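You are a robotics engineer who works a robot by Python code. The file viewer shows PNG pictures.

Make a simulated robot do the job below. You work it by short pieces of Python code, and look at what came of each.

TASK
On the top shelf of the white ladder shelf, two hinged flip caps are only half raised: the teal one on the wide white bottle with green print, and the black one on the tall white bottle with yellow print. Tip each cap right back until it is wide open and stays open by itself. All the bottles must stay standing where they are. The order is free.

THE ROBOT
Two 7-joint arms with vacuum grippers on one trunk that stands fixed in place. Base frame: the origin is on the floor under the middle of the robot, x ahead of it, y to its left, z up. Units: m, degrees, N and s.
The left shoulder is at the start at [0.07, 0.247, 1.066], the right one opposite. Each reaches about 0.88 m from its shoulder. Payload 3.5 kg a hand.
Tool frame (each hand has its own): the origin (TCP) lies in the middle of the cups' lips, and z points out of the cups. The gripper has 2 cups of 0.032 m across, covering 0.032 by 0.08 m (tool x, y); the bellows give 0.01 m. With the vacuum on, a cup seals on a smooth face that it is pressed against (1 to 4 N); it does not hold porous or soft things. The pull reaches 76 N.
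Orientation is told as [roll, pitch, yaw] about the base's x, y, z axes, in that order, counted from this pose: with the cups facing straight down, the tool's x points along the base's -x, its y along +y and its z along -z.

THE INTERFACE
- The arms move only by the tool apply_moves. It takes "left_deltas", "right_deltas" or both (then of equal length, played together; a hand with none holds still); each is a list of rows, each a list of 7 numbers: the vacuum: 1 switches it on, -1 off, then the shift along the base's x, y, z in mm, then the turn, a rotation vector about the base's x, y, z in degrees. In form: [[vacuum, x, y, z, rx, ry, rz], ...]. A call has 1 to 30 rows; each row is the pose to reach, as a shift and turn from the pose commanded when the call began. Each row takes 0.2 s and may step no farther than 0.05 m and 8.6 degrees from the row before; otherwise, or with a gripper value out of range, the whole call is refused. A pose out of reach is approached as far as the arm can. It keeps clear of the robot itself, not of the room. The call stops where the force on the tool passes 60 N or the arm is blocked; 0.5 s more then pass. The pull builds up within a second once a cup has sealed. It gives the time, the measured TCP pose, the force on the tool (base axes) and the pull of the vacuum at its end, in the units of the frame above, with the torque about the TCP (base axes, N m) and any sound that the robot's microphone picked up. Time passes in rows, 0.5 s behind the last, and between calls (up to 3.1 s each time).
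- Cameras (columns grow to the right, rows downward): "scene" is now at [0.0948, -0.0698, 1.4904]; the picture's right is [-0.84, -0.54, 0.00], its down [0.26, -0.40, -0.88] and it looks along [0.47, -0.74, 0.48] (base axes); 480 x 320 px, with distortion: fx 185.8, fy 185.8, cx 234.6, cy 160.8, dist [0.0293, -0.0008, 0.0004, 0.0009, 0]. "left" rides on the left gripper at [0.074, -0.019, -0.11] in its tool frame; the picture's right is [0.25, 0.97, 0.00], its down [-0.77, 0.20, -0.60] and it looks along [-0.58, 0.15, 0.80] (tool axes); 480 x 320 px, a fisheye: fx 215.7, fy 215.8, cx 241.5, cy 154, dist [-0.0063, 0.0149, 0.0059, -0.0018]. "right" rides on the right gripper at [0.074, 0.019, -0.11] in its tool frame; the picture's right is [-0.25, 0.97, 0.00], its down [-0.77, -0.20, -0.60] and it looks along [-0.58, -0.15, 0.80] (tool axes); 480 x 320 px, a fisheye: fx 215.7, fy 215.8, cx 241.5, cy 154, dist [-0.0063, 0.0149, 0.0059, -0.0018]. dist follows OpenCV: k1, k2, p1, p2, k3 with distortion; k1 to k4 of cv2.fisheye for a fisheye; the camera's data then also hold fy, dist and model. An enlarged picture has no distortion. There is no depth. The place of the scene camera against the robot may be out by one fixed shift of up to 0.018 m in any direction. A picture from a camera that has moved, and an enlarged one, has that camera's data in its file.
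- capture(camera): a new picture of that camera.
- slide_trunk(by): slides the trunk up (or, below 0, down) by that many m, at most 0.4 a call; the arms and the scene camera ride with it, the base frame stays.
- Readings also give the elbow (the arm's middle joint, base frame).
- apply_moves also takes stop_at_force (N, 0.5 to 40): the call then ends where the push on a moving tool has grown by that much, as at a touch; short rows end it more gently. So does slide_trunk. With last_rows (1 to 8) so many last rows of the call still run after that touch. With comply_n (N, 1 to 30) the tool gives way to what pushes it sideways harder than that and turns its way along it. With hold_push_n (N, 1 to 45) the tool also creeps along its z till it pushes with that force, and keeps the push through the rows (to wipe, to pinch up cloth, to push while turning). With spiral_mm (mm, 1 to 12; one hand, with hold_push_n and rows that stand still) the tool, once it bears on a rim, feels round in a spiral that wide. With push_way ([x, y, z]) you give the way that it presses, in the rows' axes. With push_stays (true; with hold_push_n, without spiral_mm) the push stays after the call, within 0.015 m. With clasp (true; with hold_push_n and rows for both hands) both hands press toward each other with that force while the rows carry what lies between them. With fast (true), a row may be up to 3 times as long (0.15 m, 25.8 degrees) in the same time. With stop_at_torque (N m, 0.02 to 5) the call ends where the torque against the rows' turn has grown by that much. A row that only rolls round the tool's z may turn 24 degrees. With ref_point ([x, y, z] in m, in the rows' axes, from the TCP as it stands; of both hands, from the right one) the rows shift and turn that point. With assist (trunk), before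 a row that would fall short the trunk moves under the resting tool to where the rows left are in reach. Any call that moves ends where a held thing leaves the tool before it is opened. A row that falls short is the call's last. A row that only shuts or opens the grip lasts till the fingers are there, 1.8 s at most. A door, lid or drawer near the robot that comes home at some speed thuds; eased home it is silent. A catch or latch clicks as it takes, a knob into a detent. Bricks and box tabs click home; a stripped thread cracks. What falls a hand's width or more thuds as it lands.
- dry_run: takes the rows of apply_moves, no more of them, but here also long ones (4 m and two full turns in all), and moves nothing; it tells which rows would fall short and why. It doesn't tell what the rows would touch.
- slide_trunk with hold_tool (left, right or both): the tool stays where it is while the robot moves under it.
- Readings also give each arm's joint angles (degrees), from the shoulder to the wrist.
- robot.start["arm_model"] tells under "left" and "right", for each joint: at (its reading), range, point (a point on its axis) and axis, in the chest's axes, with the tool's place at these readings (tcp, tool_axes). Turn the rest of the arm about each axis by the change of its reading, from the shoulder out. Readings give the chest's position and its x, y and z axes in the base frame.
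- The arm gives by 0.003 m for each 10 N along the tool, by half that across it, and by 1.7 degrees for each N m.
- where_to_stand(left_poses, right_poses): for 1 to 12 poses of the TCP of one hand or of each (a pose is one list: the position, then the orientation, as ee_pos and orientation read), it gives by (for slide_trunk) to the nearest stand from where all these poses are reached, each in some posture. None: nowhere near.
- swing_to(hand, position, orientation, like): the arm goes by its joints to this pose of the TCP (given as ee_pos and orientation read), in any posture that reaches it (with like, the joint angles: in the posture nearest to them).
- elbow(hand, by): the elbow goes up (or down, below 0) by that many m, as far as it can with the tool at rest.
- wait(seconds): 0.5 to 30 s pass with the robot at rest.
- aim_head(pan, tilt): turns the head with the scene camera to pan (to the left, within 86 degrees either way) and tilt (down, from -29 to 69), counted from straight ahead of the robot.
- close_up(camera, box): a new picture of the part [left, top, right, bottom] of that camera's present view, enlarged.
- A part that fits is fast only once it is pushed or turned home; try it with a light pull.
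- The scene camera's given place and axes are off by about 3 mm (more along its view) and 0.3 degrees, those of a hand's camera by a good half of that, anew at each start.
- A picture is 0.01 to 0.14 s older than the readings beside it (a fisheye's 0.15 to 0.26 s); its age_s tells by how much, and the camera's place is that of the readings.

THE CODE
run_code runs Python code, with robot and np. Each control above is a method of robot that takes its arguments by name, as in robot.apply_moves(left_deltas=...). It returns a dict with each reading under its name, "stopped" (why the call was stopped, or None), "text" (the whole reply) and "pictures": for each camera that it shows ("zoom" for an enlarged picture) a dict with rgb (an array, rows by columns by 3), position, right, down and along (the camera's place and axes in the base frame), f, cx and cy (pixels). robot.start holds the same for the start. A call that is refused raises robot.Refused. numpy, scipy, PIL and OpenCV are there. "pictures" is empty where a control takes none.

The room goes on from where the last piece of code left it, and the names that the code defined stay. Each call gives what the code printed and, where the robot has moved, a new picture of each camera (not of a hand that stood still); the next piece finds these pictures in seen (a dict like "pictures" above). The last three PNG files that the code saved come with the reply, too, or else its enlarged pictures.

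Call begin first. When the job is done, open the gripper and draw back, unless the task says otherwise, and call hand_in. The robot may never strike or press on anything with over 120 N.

Request:
begin()

```text
The code runs in /workdir/runs/start0.
clock: 0.0
left_ee_pos: [0.5556, 0.2469, 1.3089]
left_orientation: [0.0, 0.0, 0.1]
left_wrist_force: [-0.4, 0.3, -0.3]
left_torque: [-0.01, 0.01, 0.0]
left_pull: 0.1
left_joint angles: [154.9, 4.7, 4.6, 49.2, -21.6, -107.2, 22.9]
left_elbow: [0.2488, 0.2748, 1.3756]
right_ee_pos: [0.5545, -0.2476, 1.3085]
right_orientation: [0.0, -0.1, 0.0]
right_wrist_force: [0.2, 0.2, -0.4]
right_torque: [0.0, -0.02, 0.0]
right_pull: 0.1
right_joint angles: [154.0, 6.1, 6.4, 47.9, -27.1, -108.5, 29.1]
right_elbow: [0.2518, -0.2792, 1.3742]
trunk travel left (down, up): [-0.562, 0.278]
chest position: [-0.0008, 0.0004, 1.066]
chest axes: [[1.0, 0.0, -0.0002], [0.0, 1.0, 0.0], [0.0002, 0.0, 1.0]]
head pan, tilt: [-57.5, -28.6]
at 0 s; pictures: scene, right, left
```

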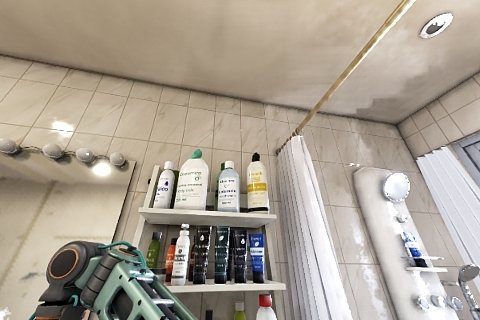

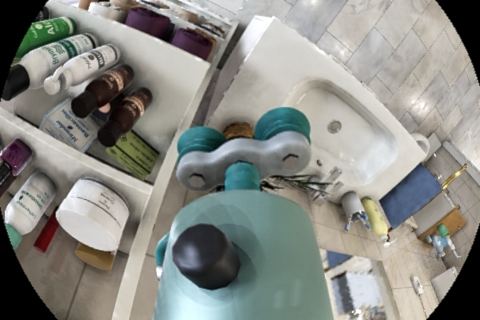

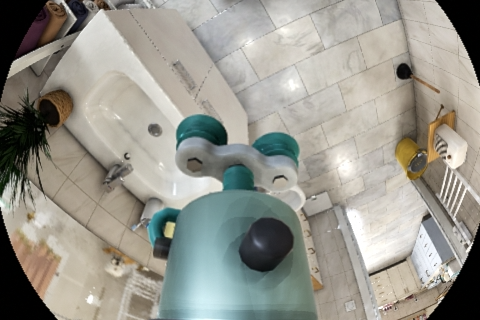

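```python
import json
print(robot.start.keys())
print(robot.start["arm_model"])
for k,v in robot.start["pictures"].items():
    print(k,{a:b for a,b in v.items() if a!='rgb'})
r=robot.close_up(camera="scene", box=[135,130,285,230])
print(r['text'])
print({a:b for a,b in r['pictures']['zoom'].items() if a!='rgb'}, r['pictures']['zoom']['rgb'].shape)
r=robot.close_up(camera="scene", box=[170,140,230,180])
r=robot.close_up(camera="scene", box=[220,140,280,180])
```

```text
dict_keys(['stopped', 'text', 'clock', 'left_ee_pos', 'left_orientation', 'left_wrist_force', 'left_torque', 'left_pull', 'left_joint angles', 'left_elbow', 'right_ee_pos', 'right_orientation', 'right_wrist_force', 'right_torque', 'right_pull', 'right_joint angles', 'right_elbow', 'trunk travel left (down, up)', 'chest position', 'chest axes', 'head pan, tilt', 'pictures', 'arm_model'])
{'left': {'at': [154.95, 4.73, 4.6, 49.23, -21.58, -107.16, 22.88], 'range': [[-66.0, 170.0], [-23.0, 147.0], [-147.0, 147.0], [2.0, 144.0], [-84.0, 84.0], [-115.0, 115.0], [-172.0, 172.0]], 'point': [[0.0698, 0.1742, 0.0001], [0.0698, 0.2467, 0.0001], [0.115, 0.2556, 0.0968], [0.2487, 0.2737, 0.3097], [0.4864, 0.2756, 0.4097], [0.5548, 0.2467, 0.4327], [0.5548, 0.2467, 0.3777]], 'axis': [[0.0, -1.0, 0.0], [-0.906, 0.0, 0.4233], [-0.4218, -0.0825, -0.9029], [0.0378, 0.9934, -0.1085], [-0.2721, 0.1147, 0.9554], [-0.3888, -0.9213, -0.0001], [-0.0002, 0.0, 1.0]], 'slides': [False, False, False, False, False, False, False], 'tcp': [0.5549, 0.2467, 0.2427], 'tool_axes': [[-1.0, 0.0001, -0.0002], [0.0001, 1.0, 0.0], [0.0002, 0.0, -1.0]]}, 'right': {'at': [154.01, 6.08, 6.44, 47.93, -27.1, -108.5, 29.07], 'range': [[-66.0, 170.0], [-23.0, 147.0], [-147.0, 147.0], [2.0, 144.0], [-84.0, 84.0], [-115.0, 115.0], [-172.0, 172.0]], 'point':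 [[0.0698, -0.1742, 0.0001], [0.0698, -0.2467, 0.0001], [0.1165, -0.258, 0.0959], [0.2534, -0.281, 0.3062], [0.4902, -0.2827, 0.4084], [0.5546, -0.2469, 0.4331], [0.5547, -0.247, 0.3781]], 'axis': [[0.0, -1.0, 0.0], [0.899, 0.0, -0.438], [0.4356, -0.1058, 0.8939], [-0.0548, 0.9881, 0.1437], [0.2787, 0.1533, -0.9481], [0.4856, -0.8742, 0.0014], [0.0014, -0.0008, -1.0]], 'slides': [False, False, False, False, False, False, False], 'tcp': [0.5549, -0.2471, 0.2431], 'tool_axes': [[-1.0, 0.0004, -0.0014], [0.0004, 1.0, -0.0008], [0.0014, -0.0008, -1.0]]}}
scene {'position': array([ 0.0948, -0.0698,  1.4904]), 'right': array([-8.433e-01, -5.374e-01,  1.000e-04]), 'down': array([ 0.2575, -0.4043, -0.8776]), 'along': array([ 0.4717, -0.7401,  0.4793]), 'f': 185.8, 'cx': 234.6, 'cy': 160.8, 'fy': 185.8, 'dist': array([ 0.0293, -0.0008,  0.0004,  0.0009,  0.    ]), 'model': 'radial', 'age_s': 0.042}
right {'position': array([ 0.4817, -0.2281,  1.4181]), 'right': array([2.538e-01, 9.673e-01, 2.000e-04]), 'down': array([ 0.7693, -0.2019,  0.6061]), 'along': array([ 0.5862, -0.1536, -0.7954]), 'f': 215.7, 'cx': 241.5, 'cy': 154.0, 'fy': 215.8, 'dist': array([-0.0063,  0.0149,  0.0059, -0.0018]), 'model': 'fisheye', 'age_s': 0.216}
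left {'position': array([0.483 , 0.2269, 1.4181]), 'right': array([-2.521e-01,  9.677e-01,  4.000e-04]), 'down': array([0.7701, 0.2004, 0.6055]), 'along': array([ 0.5859,  0.153 , -0.7958]), 'f': 215.7, 'cx': 241.5, 'cy': 154.0, 'fy': 215.8, 'dist': array([-0.0063,  0.0149,  0.0059, -0.0018]), 'model': 'fisheye', 'age_s': 0.211}
3.21 times; it has an f, cx and cy of its own
{'position': array([ 0.0948, -0.0698,  1.4904]), 'right': array([-8.433e-01, -5.374e-01,  1.000e-04]), 'down': array([ 0.2575, -0.4043, -0.8776]), 'along': array([ 0.4717, -0.7401,  0.4793]), 'f': 596.7, 'cx': 318.1, 'cy': 98.8, 'age_s': 0.042} (320, 480, 3)
at 0 s; pictures: 002_zoom.png, 003_zoom.png, 004_zoom.png
```

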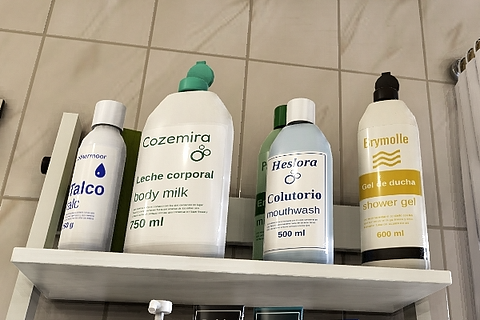

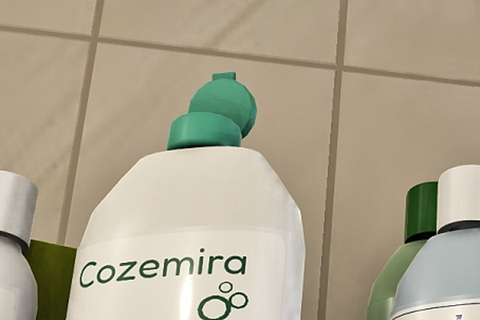

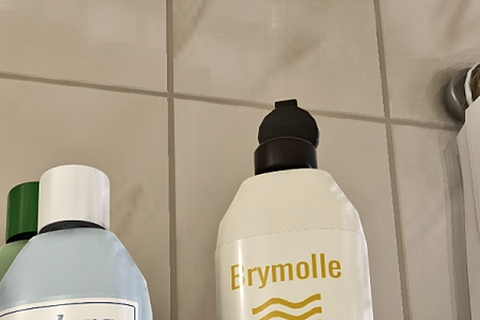

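```python
import cv2
from PIL import Image
np.set_printoptions(precision=4, suppress=True)
def ray(p,u,v):
    pt=np.array([[[u,v]]],float)
    K=np.array([[p['f'],0,p['cx']],[0,p.get('fy',p['f']),p['cy']],[0,0,1]])
    if p.get('model')=='fisheye':
        x,y=cv2.fisheye.undistortPoints(pt,K,np.array(p['dist']))[0,0]
    elif p.get('model')=='radial':
        x,y=cv2.undistortPoints(pt,K,np.array(p['dist']))[0,0]
    else:
        x,y=(u-p['cx'])/p['f'],(v-p['cy'])/p['f']
    d=x*np.array(p['right'])+y*np.array(p['down'])+np.array(p['along'])
    return np.array(p['position']),d/np.linalg.norm(d)
def proj(p,X):
    X=np.atleast_2d(X)-np.array(p['position'])
    c=np.stack([X@p['right'],X@p['down'],X@p['along']],1)
    K=np.array([[p['f'],0,p['cx']],[0,p.get('fy',p['f']),p['cy']],[0,0,1]])
    if p.get('model')=='fisheye':
        r=np.hypot(c[:,0],c[:,1]); th=np.arctan2(r,c[:,2]); k=p['dist']
        td=th*(1+k[0]*th**2+k[1]*th**4+k[2]*th**6+k[3]*th**8)
        return np.stack([K[0,0]*td*c[:,0]/r+K[0,2],K[1,1]*td*c[:,1]/r+K[1,2]],1)
    d=np.array(p['dist']) if p.get('model')=='radial' else np.zeros(5)
    return cv2.projectPoints(c.astype(float),np.zeros(3),np.zeros(3),K,d)[0][:,0]
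def tri(rays):
    A=np.zeros((3,3));b=np.zeros(3)
    for o,d in rays:
        M=np.eye(3)-np.outer(d,d);A+=M;b+=M@o
    X=np.linalg.solve(A,b)
    return X,[float(np.linalg.norm(np.cross(X-o,d))) for o,d in rays]
def save(p,name,s=2):
    im=Image.fromarray(p['rgb'] if isinstance(p,dict) else p)
    im.resize((im.width*s,im.height*s),Image.LANCZOS).save(name)
P={}
P['s0']=robot.start['pictures']['scene']
P['z0']=robot.close_up(camera="scene", box=[135,130,285,230])['pictures']['zoom']
P['zt0']=robot.close_up(camera="scene", box=[170,140,230,180])['pictures']['zoom']
P['zb0']=robot.close_up(camera="scene", box=[220,140,280,180])['pictures']['zoom']
r=robot.aim_head(pan=-45,tilt=5); print(r['text']); 
P['s1']=robot.capture(camera='scene')['pictures']['scene']; save(P['s1'],'a.png')
r=robot.aim_head(pan=0,tilt=-5)
P['s2']=robot.capture(camera='scene')['pictures']['scene']; save(P['s2'],'b.png')
r=robot.aim_head(pan=-80,tilt=5)
P['s3']=robot.capture(camera='scene')['pictures']['scene']; save(P['s3'],'c.png')
```

```text
clock: 1.4
left_ee_pos: [0.5556, 0.2469, 1.3089]
left_orientation: [0.0, 0.0, 0.1]
left_wrist_force: [0.0, 0.0, 0.2]
left_torque: [0.02, 0.0, 0.02]
left_pull: 0.1
left_joint angles: [154.9, 4.7, 4.6, 49.2, -21.6, -107.2, 22.9]
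left_elbow: [0.2488, 0.2748, 1.3756]
right_ee_pos: [0.5545, -0.2477, 1.3085]
right_orientation: [0.0, -0.1, 0.0]
right_wrist_force: [-0.4, 0.0, 0.2]
right_torque: [-0.03, 0.02, -0.04]
right_pull: 0.1
right_joint angles: [154.0, 6.1, 6.4, 47.9, -27.1, -108.5, 29.1]
right_elbow: [0.2518, -0.2792, 1.3742]
trunk travel left (down, up): [-0.562, 0.278]
chest position: [-0.0008, 0.0004, 1.066]
chest axes: [[1.0, 0.0, -0.0002], [0.0, 1.0, 0.0], [0.0002, 0.0, 1.0]]
head pan, tilt: [-45.0, 5.1]
at 5 s; pictures: scene, a.png, b.png, c.png
```

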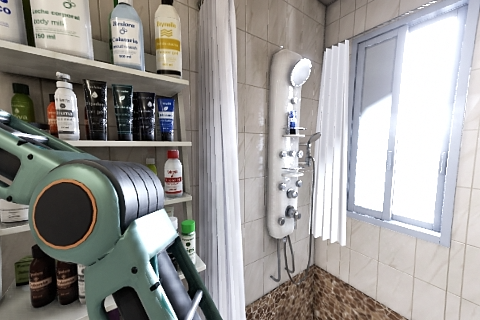

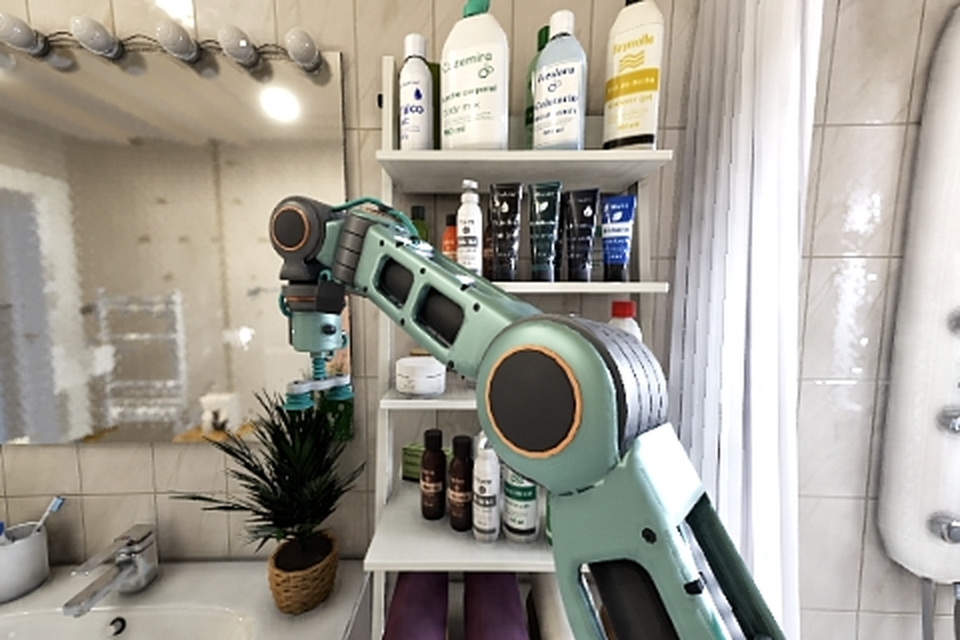

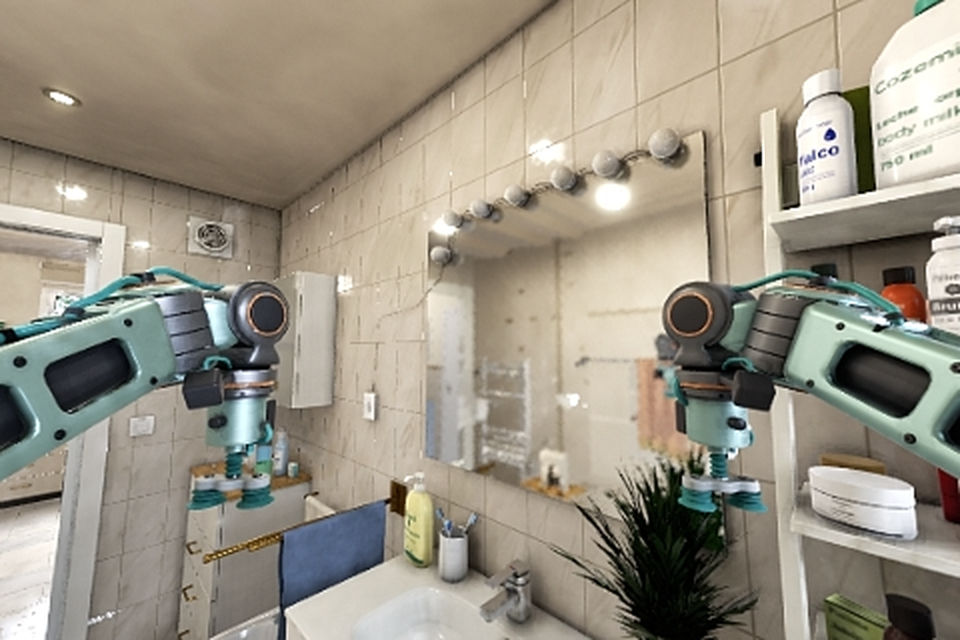

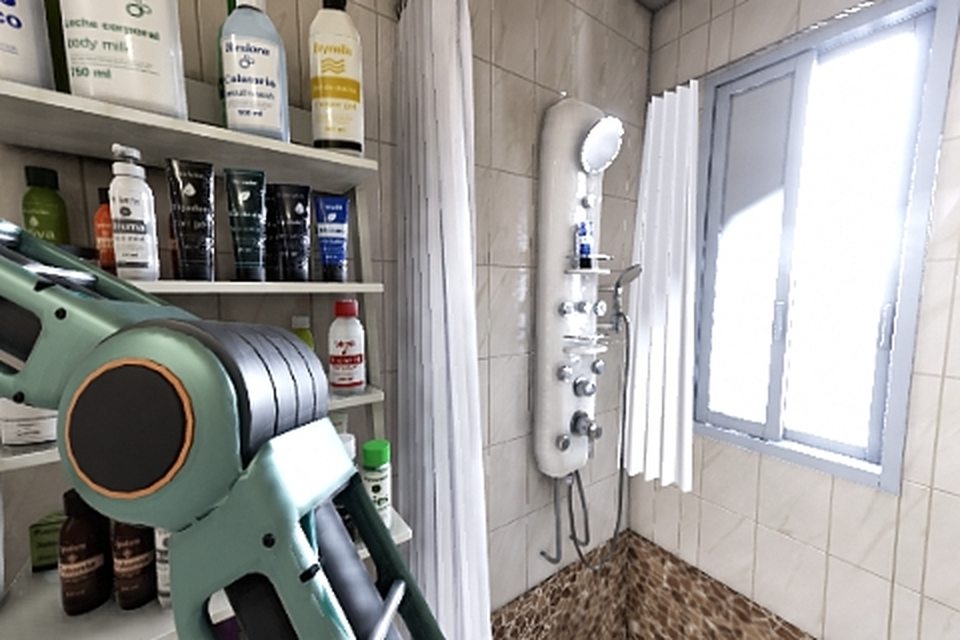

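```python
robot.aim_head(pan=-48,tilt=-10)
P['a0']=robot.capture(camera='scene')['pictures']['scene']; save(P['a0'],'a.png')
r=robot.slide_trunk(by=0.12,stop_at_force=10); print(r['text'])
P['a1']=robot.capture(camera='scene')['pictures']['scene']; save(P['a1'],'b.png')
for k in ['a0','a1']: print({a:b for a,b in P[k].items() if a!='rgb'})
```

```text
clock: 14.5
left_ee_pos: [0.5557, 0.247, 1.4289]
left_orientation: [0.0, 0.0, 0.1]
left_wrist_force: [0.5, 0.2, -0.4]
left_torque: [-0.02, 0.02, 0.0]
left_pull: 0.1
left_joint angles: [154.7, 4.7, 4.8, 48.5, -21.2, -107.7, 22.6]
left_elbow: [0.2521, 0.2744, 1.4939]
right_ee_pos: [0.5563, -0.2463, 1.4287]
right_orientation: [0.0, -0.1, 0.0]
right_wrist_force: [0.3, 0.3, -0.3]
right_torque: [-0.01, -0.02, 0.03]
right_pull: 0.0
right_joint angles: [153.9, 6.0, 6.6, 47.5, -26.7, -108.8, 28.8]
right_elbow: [0.2529, -0.2822, 1.4899]
trunk travel left (down, up): [-0.682, 0.158]
chest position: [0.0003, -0.0006, 1.1833]
chest axes: [[1.0, 0.0, 0.0], [0.0, 1.0, 0.0], [0.0, 0.0, 1.0]]
head pan, tilt: [-48.0, -10.0]
{'position': array([ 0.1186, -0.0758,  1.4599]), 'right': array([-0.7427, -0.6696,  0.0001]), 'down': array([ 0.1156, -0.1284, -0.985 ]), 'along': array([ 0.6596, -0.7315,  0.1728]), 'f': 185.8, 'cx': 234.6, 'cy': 160.8, 'fy': 185.8, 'dist': array([ 0.0293, -0.0008,  0.0004,  0.0009,  0.    ]), 'model': 'radial', 'age_s': 0.02}
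{'position': array([ 0.1184, -0.0757,  1.5779]), 'right': array([-0.7426, -0.6697,  0.    ]), 'down': array([ 0.1158, -0.1285, -0.9849]), 'along': array([ 0.6596, -0.7314,  0.1729]), 'f': 185.8, 'cx': 234.6, 'cy': 160.8, 'fy': 185.8, 'dist': array([ 0.0293, -0.0008,  0.0004,  0.0009,  0.    ]), 'model': 'radial', 'age_s': 0.022}
at 15 s; pictures: scene, right, left, a.png, b.png
```

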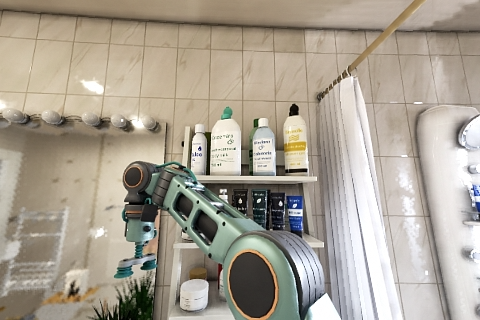

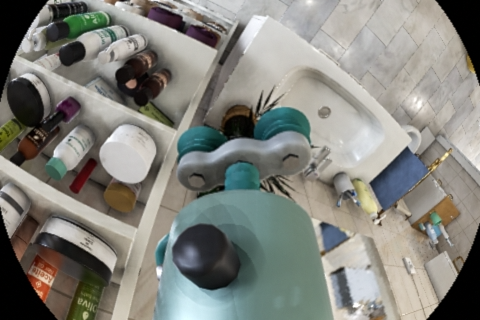

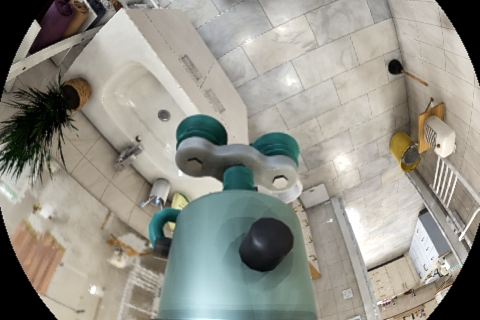

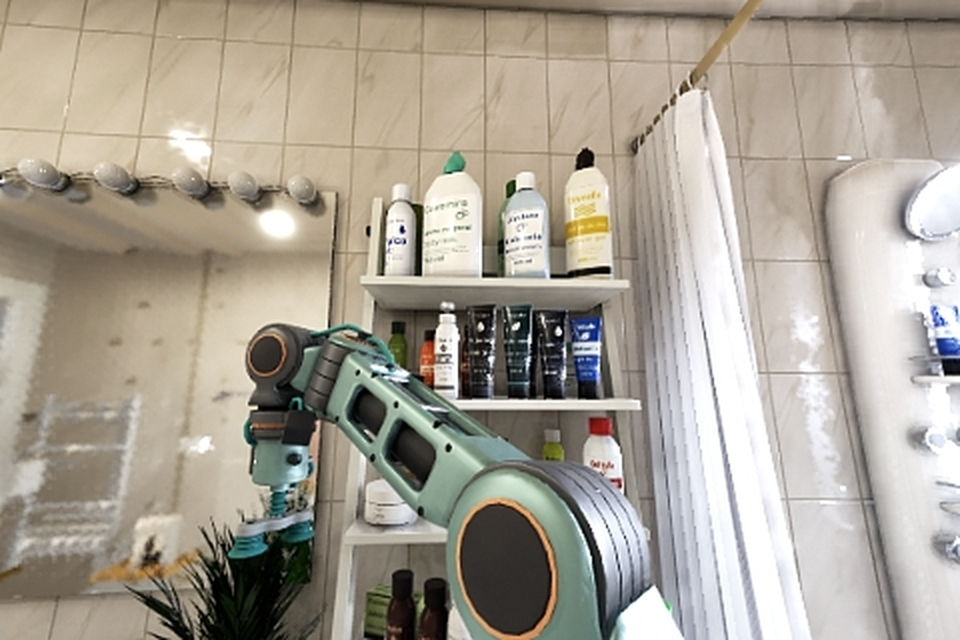

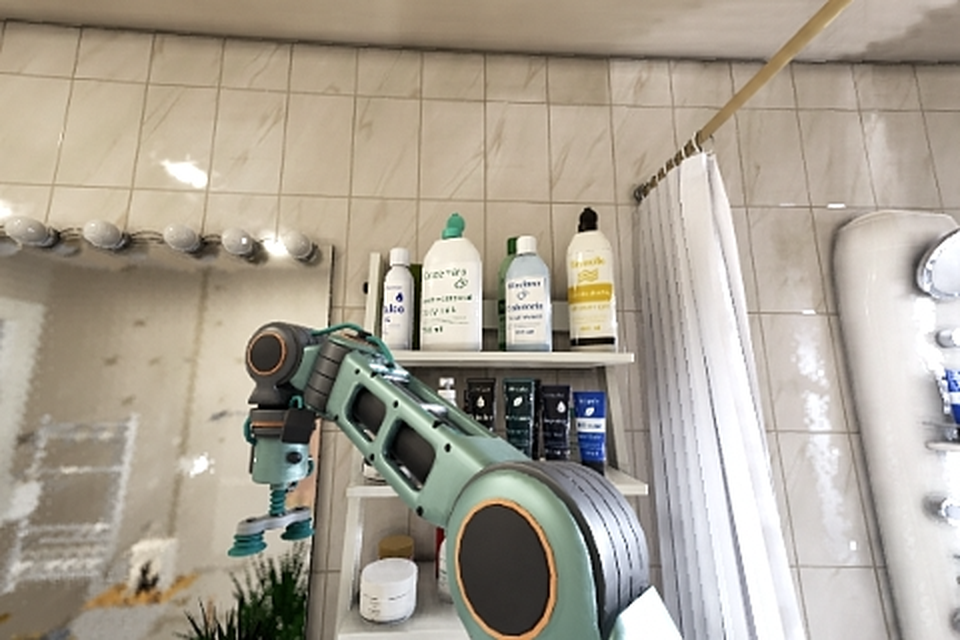

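```python
pts={'teal':((457,151),(455,213)),'black':((586,148),(588,207)),'shelfR':((629,281),(634,354)),'lamp':((301,188),(295,244)),'post':((378,198),(375,253)),'rodwall':((636,145),(640,192)),'mirrorcorner':((337,192),(333,246)),'shelf2R':((640,402),(648,485))}
for k,(a,b) in pts.items():
    X,e=tri([ray(P['a0'],a[0]/2,a[1]/2),ray(P['a1'],b[0]/2,b[1]/2)])
    print(k,X,e, 'n',X[0]*.707-X[1]*.707)
```

```text
teal [ 0.5418 -0.5102  1.8763] [0.001378031549905261, 0.001378031549905275] n 0.743721603152768
black [ 0.384  -0.6967  1.9037] [0.0008452766767896484, 0.0008452766767896678] n 0.7640301807604948
shelfR [ 0.3185 -0.6827  1.6292] [0.00039305160542558635, 0.00039305160542555604] n 0.7078561884128525
lamp [ 0.8321 -0.3628  1.8524] [0.0014521845513266293, 0.0014521845513268353] n 0.8447432213274226
post [ 0.7333 -0.4771  1.8418] [0.0006516407645729512, 0.0006516407645729586] n 0.8558073195849453
rodwall [ 0.3608 -0.9264  2.0182] [0.0005958078942029958, 0.0005958078942029675] n 0.9100696407546671
mirrorcorner [ 0.8055 -0.4255  1.8601] [0.000678242127826719, 0.000678242127826663] n 0.8702710000522851
shelf2R [ 0.3155 -0.6832  1.438 ] [0.0005655384041481303, 0.0005655384041480898] n 0.7061066326878596
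at 15 s; pictures: none, as the robot has not moved
```

```python
r=robot.slide_trunk(by=0.15,stop_at_force=10); print(r['text'])
r=robot.aim_head(pan=-52,tilt=-15)
P['a2']=robot.capture(camera='scene')['pictures']['scene']
def zoom_at(cam,X,w=60,base=None):
    p=base or robot.capture(camera=cam)['pictures'][cam]
    u,v=proj(p,X)[0]
    h=w*2/3
    l=int(round(min(max(u-w/2,0),480-w)));t=int(round(min(max(v-h/2,0),320-h)))
    return robot.close_up(camera=cam,box=[l,t,int(l+w),int(t+h)])['pictures']['zoom']
T=np.array([0.5418,-0.5102,1.86]);B=np.array([0.384,-0.6967,1.89])
P['zt2']=zoom_at('scene',T,60,P['a2']);P['zb2']=zoom_at('scene',B,60,P['a2']);P['z2']=zoom_at('scene',(T+B)/2-[0,0,.08],180,P['a2'])
save(P['zt2'],'a.png');save(P['zb2'],'b.png');save(P['z2'],'c.png')
```

```text
clock: 24.7
left_ee_pos: [0.5559, 0.2475, 1.5794]
left_orientation: [0.0, 0.0, 0.1]
left_wrist_force: [0.9, -0.1, -0.7]
left_torque: [-0.03, 0.0, -0.01]
left_pull: 0.0
left_joint angles: [154.8, 4.7, 4.8, 48.6, -21.3, -107.7, 22.7]
left_elbow: [0.2491, 0.2739, 1.6431]
right_ee_pos: [0.5555, -0.2455, 1.5798]
right_orientation: [0.0, -0.1, 0.0]
right_wrist_force: [0.2, 0.3, -0.6]
right_torque: [-0.01, 0.01, -0.01]
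right_pull: 0.1
right_joint angles: [153.9, 6.0, 6.6, 47.3, -26.3, -109.0, 28.4]
right_elbow: [0.2543, -0.2792, 1.64]
trunk travel left (down, up): [-0.832, 0.008]
chest position: [0.001, 0.0, 1.3354]
chest axes: [[1.0, 0.0, 0.0], [0.0, 1.0, 0.0], [0.0, 0.0, 1.0]]
head pan, tilt: [-48.0, -10.0]
at 26 s; pictures: scene, right, left, a.png, b.png, c.png
```

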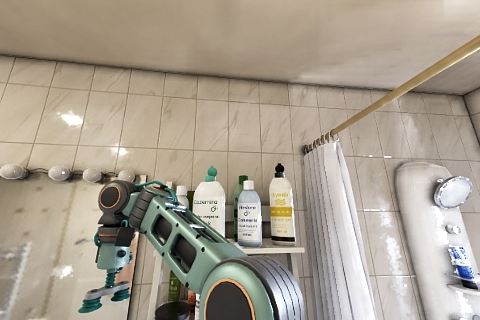

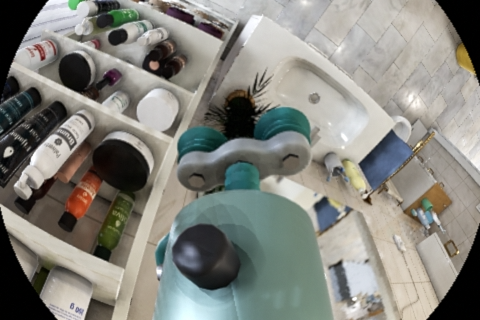

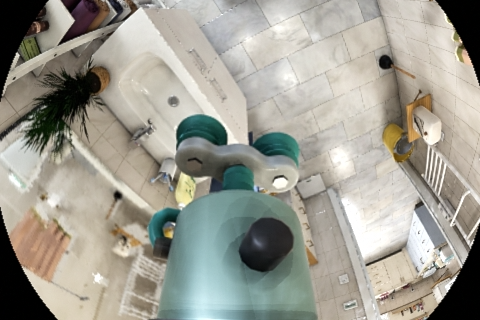

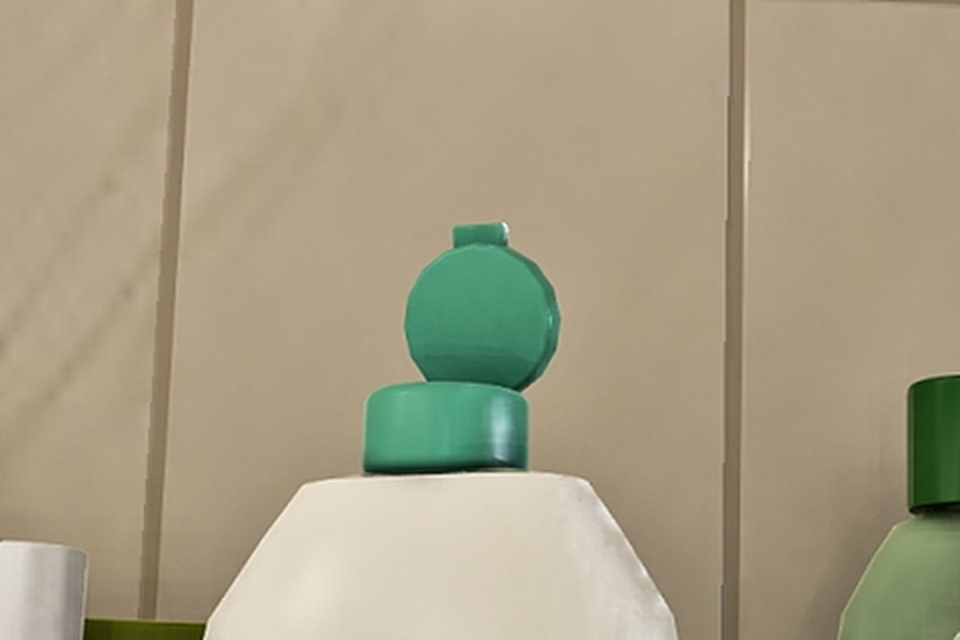

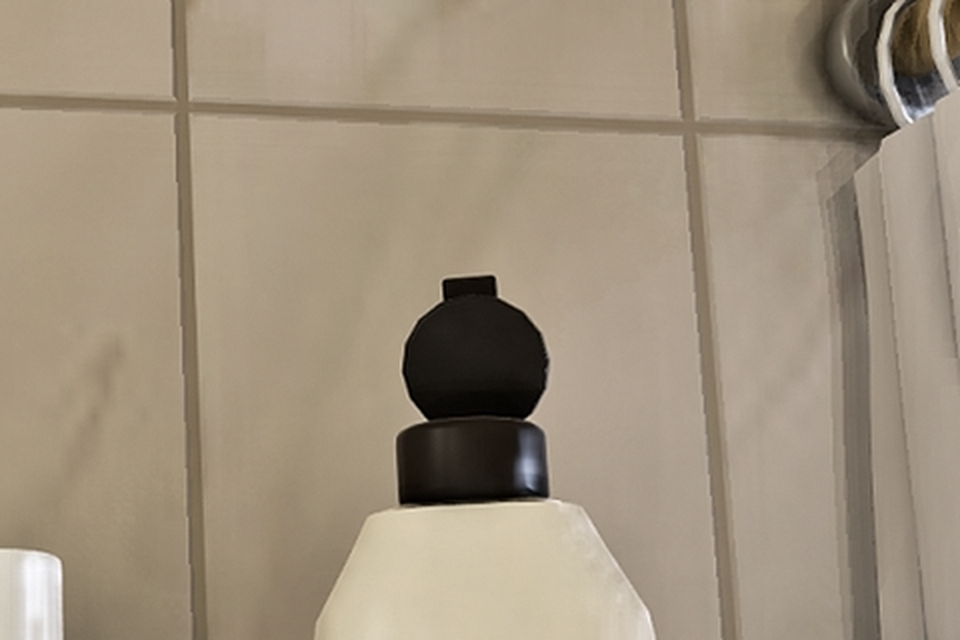

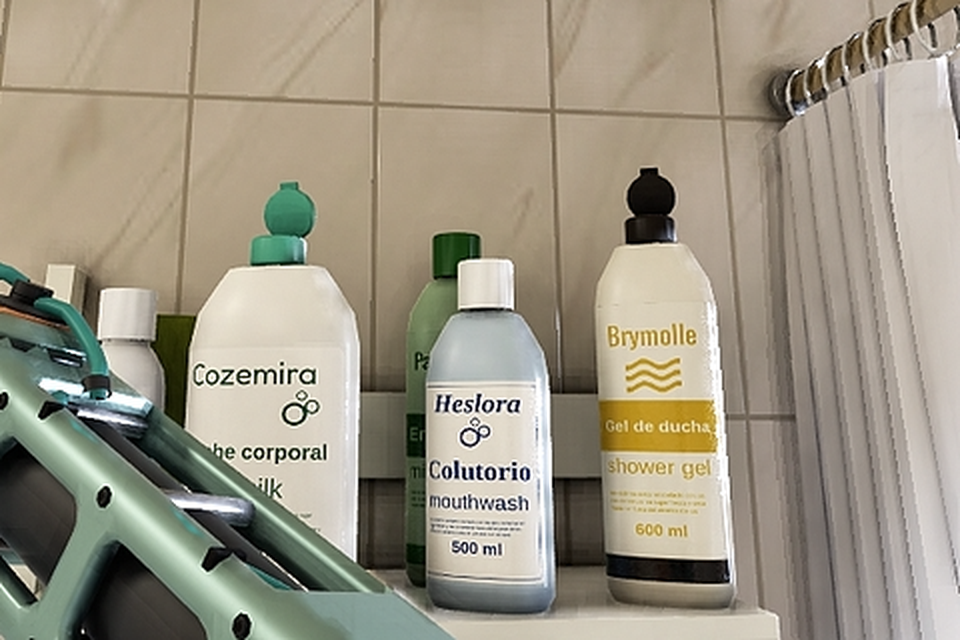

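```python
for nm,k0,k2,pp in [('teal tab','zt0','zt2',((224,73),(240,111.5))),('teal discL','zt0','zt2',((188,108),(202.5,160))),('teal collar','zt0','zt2',((206,112),(224,191))),
   ('black tab','zb0','zb2',((286,100),(234.5,138.5))),('black collar','zb0','zb2',((286,137),(236,209)))]:
    print(nm,tri([ray(P[k0],*pp[0]),ray(P[k2],*pp[1])]))
print(P['zt2']['f'],P['zt2']['position'])
```

```text
teal tab (array([ 0.5507, -0.5169,  1.8825]), [3.222064480260973e-05, 3.222064480275069e-05])
teal discL (array([ 0.5626, -0.5073,  1.8614]), [3.60315498101688e-05, 3.603154981016025e-05])
teal collar (array([ 0.5347, -0.4929,  1.843 ]), [0.00025047919158496763, 0.0002504791915848726])
black tab (array([ 0.3829, -0.6882,  1.8998]), [0.0003603102445474818, 0.0003603102445474671])
black collar (array([ 0.3732, -0.664 ,  1.8625]), [0.0005928322811371615, 0.0005928322811372793])
1487.0 [ 0.1106 -0.0772  1.7363]
at 26 s; pictures: none, as the robot has not moved
```

```python
from scipy.spatial.transform import Rotation as Ro
from scipy.optimize import least_squares
AM=robot.start['arm_model']
R0=np.diag([-1.,1,-1])
def ori2R(o): return Ro.from_euler('xyz',o,degrees=True).as_matrix()@R0
def R2ori(R): return Ro.from_matrix(R@R0.T).as_euler('xyz',degrees=True)
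def fk(hand,q,chest):
    m=AM[hand]; R=np.eye(3); t=np.zeros(3); pts=[]
    for i in range(7):
        p=np.array(m['point'][i]);a=np.array(m['axis'][i]);a=a/np.linalg.norm(a)
        pts.append(R@p+t+chest)
        Ri=Ro.from_rotvec(a*np.radians(q[i]-m['at'][i])).as_matrix()
        t=R@(p-Ri@p)+t; R=R@Ri
    return R@np.array(m['tcp'])+t+chest, R@np.array(m['tool_axes']).T, np.array(pts)
def toolR(az,el,roll):
    # z along az/el ; roll=0: tool x up (camera on top); roll=+90: camera to the left (seen along z)
    az,el=np.radians([az,el])
    z=np.array([np.cos(az)*np.cos(el),np.sin(az)*np.cos(el),np.sin(el)])
    left=np.array([-np.sin(az),np.cos(az),0]); up=np.cross(z,left)
    x=np.cos(np.radians(roll))*up+np.sin(np.radians(roll))*left
    return np.stack([x,np.cross(z,x),z],1)
def ik(hand,p,R,chest,n=25,seed=0):
    rg=np.array(AM[hand]['range']); rs=np.random.RandomState(seed); out=[]
    def f(q):
        a,b,_=fk(hand,q,chest)
        return np.r_[(a-p)*100,Ro.from_matrix(b@R.T).as_rotvec()*20]
    for i in range(n):
        q0=rs.uniform(rg[:,0],rg[:,1])*0.5+0.5*np.array(AM[hand]['at']); q0[6]=rs.uniform(-170,170)
        s=least_squares(f,q0,bounds=(rg[:,0],rg[:,1]),max_nfev=60)
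        if s.cost<1e-3: out.append(s.x)
    return out
st=robot.wait(seconds=0.5)
chest=np.array(st['chest position'])
print(fk('right',st['right_joint angles'],chest),st['right_ee_pos'])
for nm,p,az in [('teal',[0.56,-0.535,1.868],-55),('black',[0.39,-0.705,1.888],-60)]:
  for roll in [0,90,-90,180]:
    R=toolR(az,0,roll); pp=np.array(p)+([0,0,0.024] if abs(roll)==90 else 0)
    print(nm,roll,robot.where_to_stand(right_poses=[list(pp)+list(R2ori(R))])['text'])
    for q in ik('right',pp,R,chest,n=6)[:3]: print('   ',q.round(0),fk('right',q,chest)[2][3])
robot.aim_head(pan=-25,tilt=10)
P['g']=zoom_at('scene',np.array(st['right_ee_pos'])+[0,0,0.1],180); save(P['g'],'a.png')
```

```text
(array([ 0.5559, -0.247 ,  1.581 ]), array([[-1.    ,  0.0004,  0.0008],
       [ 0.0004,  1.    , -0.0005],
       [-0.0008, -0.0005, -1.    ]]), array([[ 0.071 , -0.1742,  1.3355],
       [ 0.071 , -0.2467,  1.3355],
       [ 0.1179, -0.2579,  1.4312],
       [ 0.2552, -0.2804,  1.6413],
       [ 0.4911, -0.2818,  1.7457],
       [ 0.5557, -0.2469,  1.771 ],
       [ 0.5558, -0.247 ,  1.716 ]])) [0.5557, -0.2456, 1.5797]
solution.py:74: UserWarning: Gimbal lock detected. Setting third angle to zero since it is not possible to uniquely determine all angles.
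teal 0 by: None
    [150.  14.  90.   5.  50.  50.  78.] [ 0.2495 -0.3025  1.6415]
    [ 148.    4. -101.   13.  -51.  -35. -101.] [ 0.2509 -0.3046  1.6402]
    [147.   5. -17.   9.  51. -39. 149.] [ 0.2903 -0.289   1.616 ]
teal 90 by: None
    [145.   8. -44.   5.  24. -56.  88.] [ 0.2885 -0.3152  1.6123]
    [137.  21. 127.  26.  -8.  75. -75.] [ 0.2895 -0.3499  1.6004]
    [147.  14. 111.   5.  24.  62. -42.] [ 0.2521 -0.3063  1.6392]
teal -90 by: None
    [144.  20. 115.  17.  23.  69. 136.] [ 0.2611 -0.3408  1.6246]
    [149.   4. -42.  15.  25. -51. -92.] [ 0.272  -0.2941  1.6287]
    [138.  22. 124.  27.   1.  75. 114.] [ 0.284  -0.3564  1.6023]
teal 180 by: None
    [ 148.    4. -102.   14.  -51.  -35.   79.] [ 0.2515 -0.3026  1.6403]
    [ 149.   20.   98.   17.   50.   59. -103.] [ 0.2478 -0.3387  1.6336]
    [ 148.   21.  101.   20.   49.   62. -105.] [ 0.2493 -0.3484  1.6295]
black 0 by: None
    [164.  27.  77.   4.  53.  38.  67.] [ 0.1683 -0.3809  1.6535]
    [ 167.    8.  -69.   43.  -10.  -34. -165.] [ 0.1585 -0.323   1.6748]
    [154.  43. 116.  35.  37.  72.  43.] [ 0.1817 -0.4691  1.5941]
black 90 by: None
    [165.  17. -39.  20.  25. -43.  68.] [ 0.1809 -0.3717  1.6531]
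    [156.  36. 117.  22.  23.  68. -62.] [ 0.1823 -0.4346  1.6199]
    [161.  29. 106.   6.  29.  57. -55.] [ 0.168  -0.3944  1.6475]
black -90 by: None
    [155.  37. 119.  24.  19.  69. 114.] [ 0.1873 -0.4388  1.615 ]
    [ 163.   19.  -36.   15.   29.  -45. -116.] [ 0.1928 -0.3793  1.6456]
    [163.  19. -80.  14. -29. -45. -55.] [ 0.169  -0.3935  1.6476]
black 180 by: None
    [140.  41. 136.  42. -15.  78. 171.] [ 0.2355 -0.4631  1.5693]
    [ 165.   31.   81.   13.   54.   44. -112.] [ 0.1592 -0.406   1.6444]
    [ 165.   32.   82.   14.   54.   46. -112.] [ 0.1585 -0.4093  1.6429]
at 28 s; pictures: scene, a.png
```

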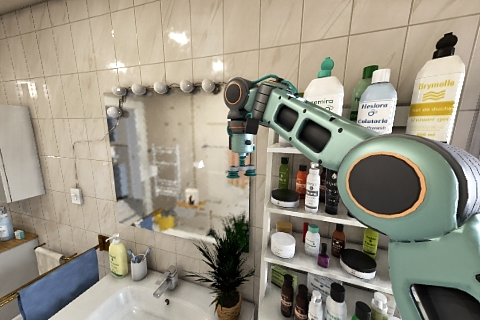

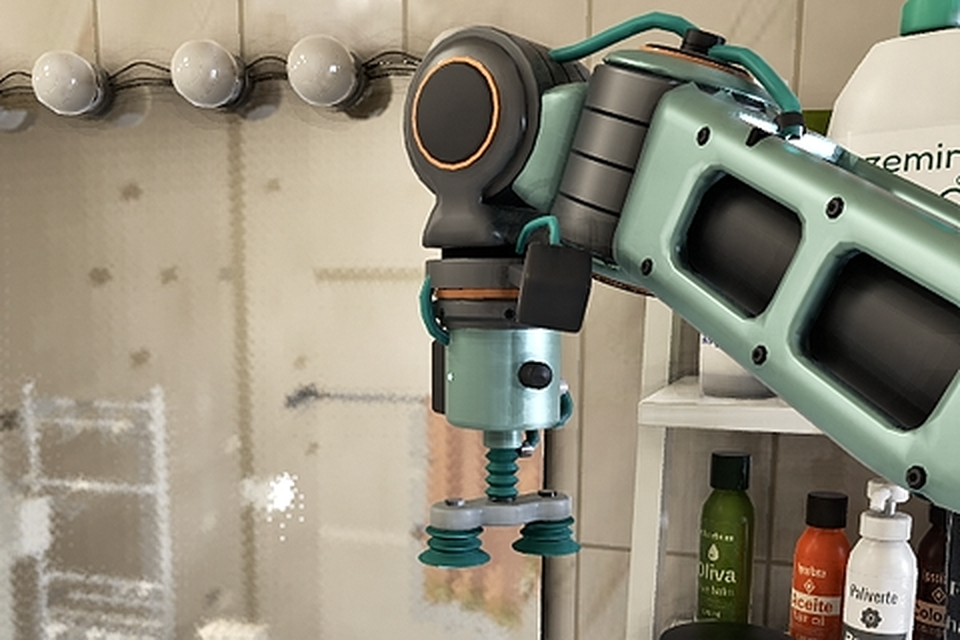

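```python
import warnings; warnings.filterwarnings('ignore')
for nm,p0,az in [('teal',[0.5507,-0.5169,1.885],-55),('black',[0.383,-0.688,1.902],-60)]:
  d=np.array([np.cos(np.radians(az)),np.sin(np.radians(az)),0])
  for (s,dz) in [(-0.05,0),(0,0),(0.02,-0.017)]:
    for roll in [0,90,-90,180]:
      out=[]
      for el in [-10,0.5,10,20,30]:
        R=toolR(az,el,roll); pp=np.array(p0)+s*d+[0,0,dz]+(np.array([0,0,0.024]) if abs(roll)==90 else 0)
        out.append(robot.where_to_stand(right_poses=[list(pp)+list(R2ori(R))])['text'])
      print(nm,s,roll,out)
```

```text
teal -0.05 0 ['by: None', 'by: 0.0', 'by: 0.0', 'by: 0.0', 'by: 0.0']
teal -0.05 90 ['by: None', 'by: None', 'by: 0.0', 'by: 0.0', 'by: 0.0']
teal -0.05 -90 ['by: None', 'by: None', 'by: 0.0', 'by: 0.0', 'by: 0.0']
teal -0.05 180 ['by: None', 'by: 0.0', 'by: 0.0', 'by: 0.0', 'by: 0.0']
teal 0 0 ['by: None', 'by: None', 'by: 0.0', 'by: 0.0', 'by: 0.0']
teal 0 90 ['by: None', 'by: None', 'by: None', 'by: 0.0', 'by: 0.0']
teal 0 -90 ['by: None', 'by: None', 'by: None', 'by: 0.0', 'by: 0.0']
teal 0 180 ['by: None', 'by: None', 'by: 0.0', 'by: 0.0', 'by: 0.0']
teal 0.02 0 ['by: None', 'by: None', 'by: 0.0', 'by: 0.0', 'by: 0.0']
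teal 0.02 90 ['by: None', 'by: None', 'by: None', 'by: 0.0', 'by: 0.0']
teal 0.02 -90 ['by: None', 'by: None', 'by: None', 'by: 0.0', 'by: 0.0']
teal 0.02 180 ['by: None', 'by: None', 'by: 0.0', 'by: 0.0', 'by: 0.0']
black -0.05 0 ['by: None', 'by: 0.0', 'by: 0.0', 'by: 0.0', 'by: 0.0']
black -0.05 90 ['by: None', 'by: None', 'by: 0.0', 'by: 0.0', 'by: 0.0']
black -0.05 -90 ['by: None', 'by: None', 'by: 0.0', 'by: 0.0', 'by: 0.0']
black -0.05 180 ['by: None', 'by: 0.0', 'by: 0.0', 'by: 0.0', 'by: 0.0']
black 0 0 ['by: None', 'by: None', 'by: 0.0', 'by: 0.0', 'by: 0.0']
black 0 90 ['by: None', 'by: None', 'by: None', 'by: 0.0', 'by: 0.0']
black 0 -90 ['by: None', 'by: None', 'by: None', 'by: 0.0', 'by: 0.0']
black 0 180 ['by: None', 'by: None', 'by: 0.0', 'by: 0.0', 'by: 0.0']
black 0.02 0 ['by: None', 'by: None', 'by: 0.0', 'by: 0.0', 'by: 0.0']
black 0.02 90 ['by: None', 'by: None', 'by: 0.0', 'by: 0.0', 'by: 0.0']
black 0.02 -90 ['by: None', 'by: None', 'by: 0.0', 'by: 0.0', 'by: 0.0']
black 0.02 180 ['by: None', 'by: None', 'by: 0.0', 'by: 0.0', 'by: 0.0']
at 28 s; pictures: scene
```

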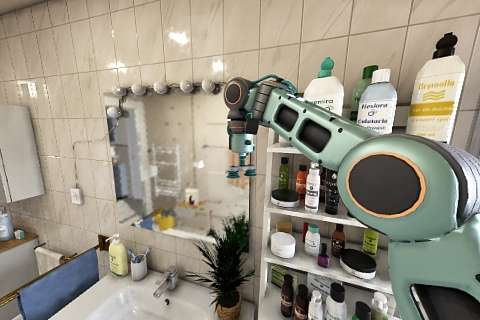

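```python
from scipy.spatial.transform import Slerp
S={}
def upd(r):
    for k,v in r.items():
        if k.startswith(('left_','right_','chest')): S[k]=v
    return r
upd(robot.wait(seconds=0.5))
def pose(h): return np.array(S[h+'_ee_pos']),ori2R(S[h+'_orientation'])
def rows_from(h,poses,start=None):
    p0,Ra=start or pose(h)
    return [[-1]+list(map(float,(p-p0)*1000))+list(map(float,Ro.from_matrix(R@Ra.T).as_rotvec(degrees=True))) for p,R in poses]
def interp(a,b,ds=0.03,da=7,piv=0.0):
    (p0,Ra),(p1,Rb)=a,b
    w0=p0-piv*Ra[:,2];w1=p1-piv*Rb[:,2]
    ang=np.linalg.norm(Ro.from_matrix(Rb@Ra.T).as_rotvec(degrees=True))
    n=int(max(1,np.ceil((np.linalg.norm(w1-w0)+piv*np.radians(ang))/ds),np.ceil(ang/da)))
    sl=Slerp([0,1],Ro.from_matrix([Ra,Rb])); out=[]
    for i in range(1,n+1):
        t=i/n;R=sl(t).as_matrix(); out.append((w0+(w1-w0)*t+piv*R[:,2],R))
    return out
def brief(r,h='right'):
    print('stopped',r.get('stopped'),'|',h,r[h+'_ee_pos'],r[h+'_orientation'],'F',r[h+'_wrist_force'],'T',r[h+'_torque'],'q',r[h+'_joint angles'],'elbow',r[h+'_elbow'],'chest',r['chest position'])
    extra=[l for l in r['text'].split('\n') if not l.startswith(('left_','right_','chest','clock','trunk travel','head pan'))]
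    if extra: print(extra)
cur=pose('right')
Rv=toolR(-55,15,180); W=np.array([0.38,-0.25,1.83])
path=interp(cur,(W+0.19*Rv[:,2],Rv),piv=0.19,ds=0.04)
print(len(path))
for p,R in path: print(p, round(p[0]*.669-p[1]*.743,3))
print(robot.dry_run(right_deltas=rows_from('right',path))['text'])
```

```text
17
[ 0.5637 -0.2559  1.5844] 0.567
[ 0.5712 -0.2669  1.5915] 0.58
[ 0.5778 -0.2782  1.6008] 0.593
[ 0.5833 -0.2899  1.6123] 0.606
[ 0.5875 -0.3017  1.6259] 0.617
[ 0.5901 -0.3135  1.6415] 0.628
[ 0.591  -0.3251  1.6588] 0.637
[ 0.59   -0.3363  1.6777] 0.645
[ 0.587  -0.3471  1.6979] 0.651
[ 0.5819 -0.3572  1.7193] 0.655
[ 0.5747 -0.3666  1.7416] 0.657
[ 0.5652 -0.375   1.7645] 0.657
[ 0.5535 -0.3825  1.7878] 0.654
[ 0.5396 -0.3888  1.8112] 0.65
[ 0.5235 -0.3939  1.8344] 0.643
[ 0.5054 -0.3978  1.8571] 0.634
[ 0.4853 -0.4003  1.8792] 0.622
right hand would fall short: row 9 (row 9: the arm would meet the robot's body; short by 0.023 m and 7.0 degrees; another posture of the arm reaches the last pose; with assist the robot looks for a place from which the rows are in reach)
at 28 s; pictures: scene
```

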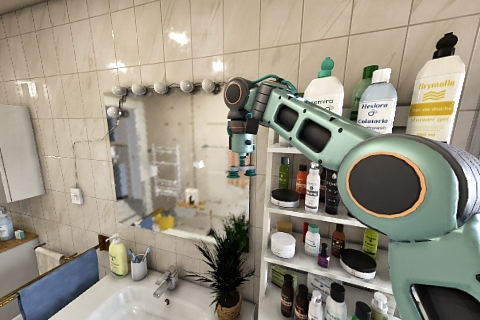

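```python
for W in [[0.42,-0.22,1.84],[0.40,-0.27,1.85],[0.36,-0.28,1.87],[0.45,-0.18,1.83]]:
  for az in [-55,-30]:
    W=np.array(W);Rv=toolR(az,15,180)
    path=interp(cur,(W+0.19*Rv[:,2],Rv),piv=0.19,ds=0.04)
    print(W,az,len(path),max(round(p[0]*.669-p[1]*.743,3) for p,R in path),robot.dry_run(right_deltas=rows_from('right',path))['text'])
W=np.array([0.40,-0.27,1.85]);Rv=toolR(-55,10,0)
for q in ik('right',W+0.19*Rv[:,2],Rv,chest,n=14): print(q.round(0),fk('right',q,chest)[2][3])
```

```text
[ 0.42 -0.22  1.84] -55 17 0.66 right hand would fall short: row 11, 12, 13, 14, 15, 16, 17 (row 11: the arm would meet the robot's body; short by 0.012 m and 3.0 degrees; another posture of the arm reaches the last pose; with assist the robot looks for a place from which the rows are in reach)
[ 0.42 -0.22  1.84] -30 16 0.643 right hand would fall short: row 11 (row 11: the arm would meet the robot's body; short by 0.016 m and 4.0 degrees; another posture of the arm reaches the last pose; with assist the robot looks for a place from which the rows are in reach)
[ 0.4  -0.27  1.85] -55 17 0.677 right hand would fall short: row 11 (row 11: the arm would meet the robot's body; short by 0.009 m and 2.0 degrees; another posture of the arm reaches the last pose; with assist the robot looks for a place from which the rows are in reach)
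[ 0.4  -0.27  1.85] -30 16 0.661 right hand would fall short: row 15, 16 (row 15: the arm would meet the robot's body; short by 0.032 m and 7.0 degrees; another posture of the arm reaches the last pose; with assist the robot looks for a place from which the rows are in reach)
[ 0.36 -0.28  1.87] -55 17 0.663 right hand would fall short: row 11, 12, 13, 14, 15, 16, 17 (row 11: the arm would meet the robot's body; short by 0.027 m and 6.0 degrees; another posture of the arm reaches the last pose; with assist the robot looks for a place from which the rows are in reach)
[ 0.36 -0.28  1.87] -30 16 0.647 right hand would fall short: row 13, 14, 15, 16 (row 13: the arm would meet the robot's body; short by 0.023 m and 5.0 degrees; another posture of the arm reaches the last pose; with assist the robot looks for a place from which the rows are in reach)
[ 0.45 -0.18  1.83] -55 17 0.653 right hand would fall short: row 14, 15, 16, 17 (row 14: joint 3, 4 at its end (1 is at the shoulder); short by 0.017 m and 5.0 degrees; another posture of the arm reaches the last pose; with assist the robot looks for a place from which the rows are in reach)
[ 0.45 -0.18  1.83] -30 16 0.637 right hand would fall short: row 10 (row 10: the arm would meet the robot's body; short by 0.006 m and 2.0 degrees; another posture of the arm reaches the last pose; with assist the robot looks for a place from which the rows are in reach)
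[160.  17.  71.  42.  81.  48. 123.] [ 0.2    -0.3246  1.6609]
[ 170.  -20.  -37.   65.   23.  -24. -170.] [ 0.156  -0.1421  1.6678]
[152.  21.  98.  43.  80.  71. 111.] [ 0.2286 -0.3486  1.641 ]
[ 134.  -20. -136.   55.  -60.   -5. -100.] [ 0.3003 -0.1445  1.5916]
[ 132.  -17. -147.   52.  -66.    3.  -93.] [ 0.3118 -0.1609  1.587 ]
[ 137.  -23. -126.   58.  -54.  -10. -106.] [ 0.2875 -0.1308  1.5968]
[151.  22. 102.  44.  80.  74. 108.] [ 0.2334 -0.3521  1.6373]
[140.  26. 123.  53.  65.  91.  85.] [ 0.2704 -0.3781  1.603 ]
at 28 s; pictures: scene
```

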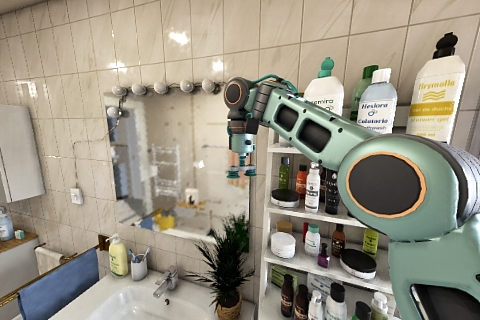

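```python
print('curtain',tri([ray(P['a0'],354,46),ray(P['a1'],356,77.5)]), tri([ray(P['a0'],379,1),ray(P['a1'],379,42)]))
def wp(W,az,el,roll):
    R=toolR(az,el,roll); return (np.array(W)+0.19*R[:,2],R)
for sg in [1,-1]:
  for W1 in [[0.50,-0.22,1.79],[0.44,-0.25,1.83]]:
    path=[wp(W1,0,-45,180),wp(W1,0,10,180),wp(W1,0,10,sg*120),wp(W1,0,10,sg*60),wp(W1,0,10,sg*25),wp(W1,-25,12,sg*10),wp([0.40,-0.27,1.85],-55,12,0),wp([0.45,-0.37,1.835],-55,10,0),wp([0.3,-0.48,1.86],-60,10,0)]
    print(sg,W1,robot.dry_run(right_deltas=rows_from('right',path))['text'])
# joint-linear swing check
q0=np.array(S['right_joint angles'])
for W,az in [([0.40,-0.25,1.85],-35),([0.38,-0.28,1.86],-50)]:
  p,R=wp(W,az,12,0)
  sols=[q for q in ik('right',p,R,chest,n=14) if q[2]>60]
  for q in sols[:3]:
    ns=[]
    for t in np.linspace(0,1,11):
        a,b,c=fk('right',q0+(q-q0)*t,chest); ns.append(round(a[0]*.669-a[1]*.743,2))
    print(q.round(0),ns)
```

```text
curtain (array([ 0.2019, -0.7858,  1.9679]), [0.001705119463974048, 0.0017051194639740406]) (array([ 0.1271, -0.6571,  1.972 ]), [0.004792100349715477, 0.004792100349715451])
1 [0.5, -0.22, 1.79] right hand would fall short: row 6 (row 6: the arm is stretched; short by 0.069 m and 286.0 degrees; another posture of the arm reaches the last pose; with assist the robot looks for a place from which the rows are in reach)
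1 [0.44, -0.25, 1.83] right hand would fall short: row 5, 6 (row 5: joint 1, 7 at its end (1 is at the shoulder); short by 0.002 m and 10.0 degrees; another posture of the arm reaches the last pose; with assist the robot looks for a place from which the rows are in reach)
-1 [0.5, -0.22, 1.79] right hand would fall short: row 6, 7 (row 6: the arm would meet the robot's body; short by 0.067 m and 35.0 degrees; another posture of the arm reaches the last pose; with assist the robot looks for a place from which the rows are in reach)
-1 [0.44, -0.25, 1.83] right hand would fall short: row 6, 7, 8 (row 6: the arm would meet the robot's body; short by 0.061 m and 33.0 degrees; another posture of the arm reaches the last pose; with assist the robot looks for a place from which the rows are in reach)
[154.  22.  90.  50.  71.  48. 113.] [np.float64(0.56), np.float64(0.54), np.float64(0.54), np.float64(0.54), np.float64(0.55), np.float64(0.57), np.float64(0.59), np.float64(0.61), np.float64(0.62), np.float64(0.63), np.float64(0.63)]
[141.  24. 123.  53.  65.  72.  91.] [np.float64(0.56), np.float64(0.53), np.float64(0.51), np.float64(0.5), np.float64(0.5), np.float64(0.51), np.float64(0.54), np.float64(0.56), np.float64(0.59), np.float64(0.62), np.float64(0.63)]
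[147.  24. 108.  50.  70.  61. 103.] [np.float64(0.56), np.float64(0.54), np.float64(0.52), np.float64(0.52), np.float64(0.53), np.float64(0.54), np.float64(0.56), np.float64(0.59), np.float64(0.61), np.float64(0.63), np.float64(0.63)]
[157.  23.  88.  46.  77.  58. 112.] [np.float64(0.56), np.float64(0.55), np.float64(0.54), np.float64(0.55), np.float64(0.57), np.float64(0.59), np.float64(0.62), np.float64(0.64), np.float64(0.65), np.float64(0.66), np.float64(0.65)]
[140.  28. 126.  56.  60.  87.  79.] [np.float64(0.56), np.float64(0.53), np.float64(0.51), np.float64(0.5), np.float64(0.5), np.float64(0.52), np.float64(0.55), np.float64(0.58), np.float64(0.61), np.float64(0.63), np.float64(0.65)]
[134.  29. 130.  63.  37.  91.  56.] [np.float64(0.56), np.float64(0.53), np.float64(0.5), np.float64(0.47), np.float64(0.47), np.float64(0.48), np.float64(0.51), np.float64(0.55), np.float64(0.59), np.float64(0.62), np.float64(0.65)]
at 28 s; pictures: scene
```

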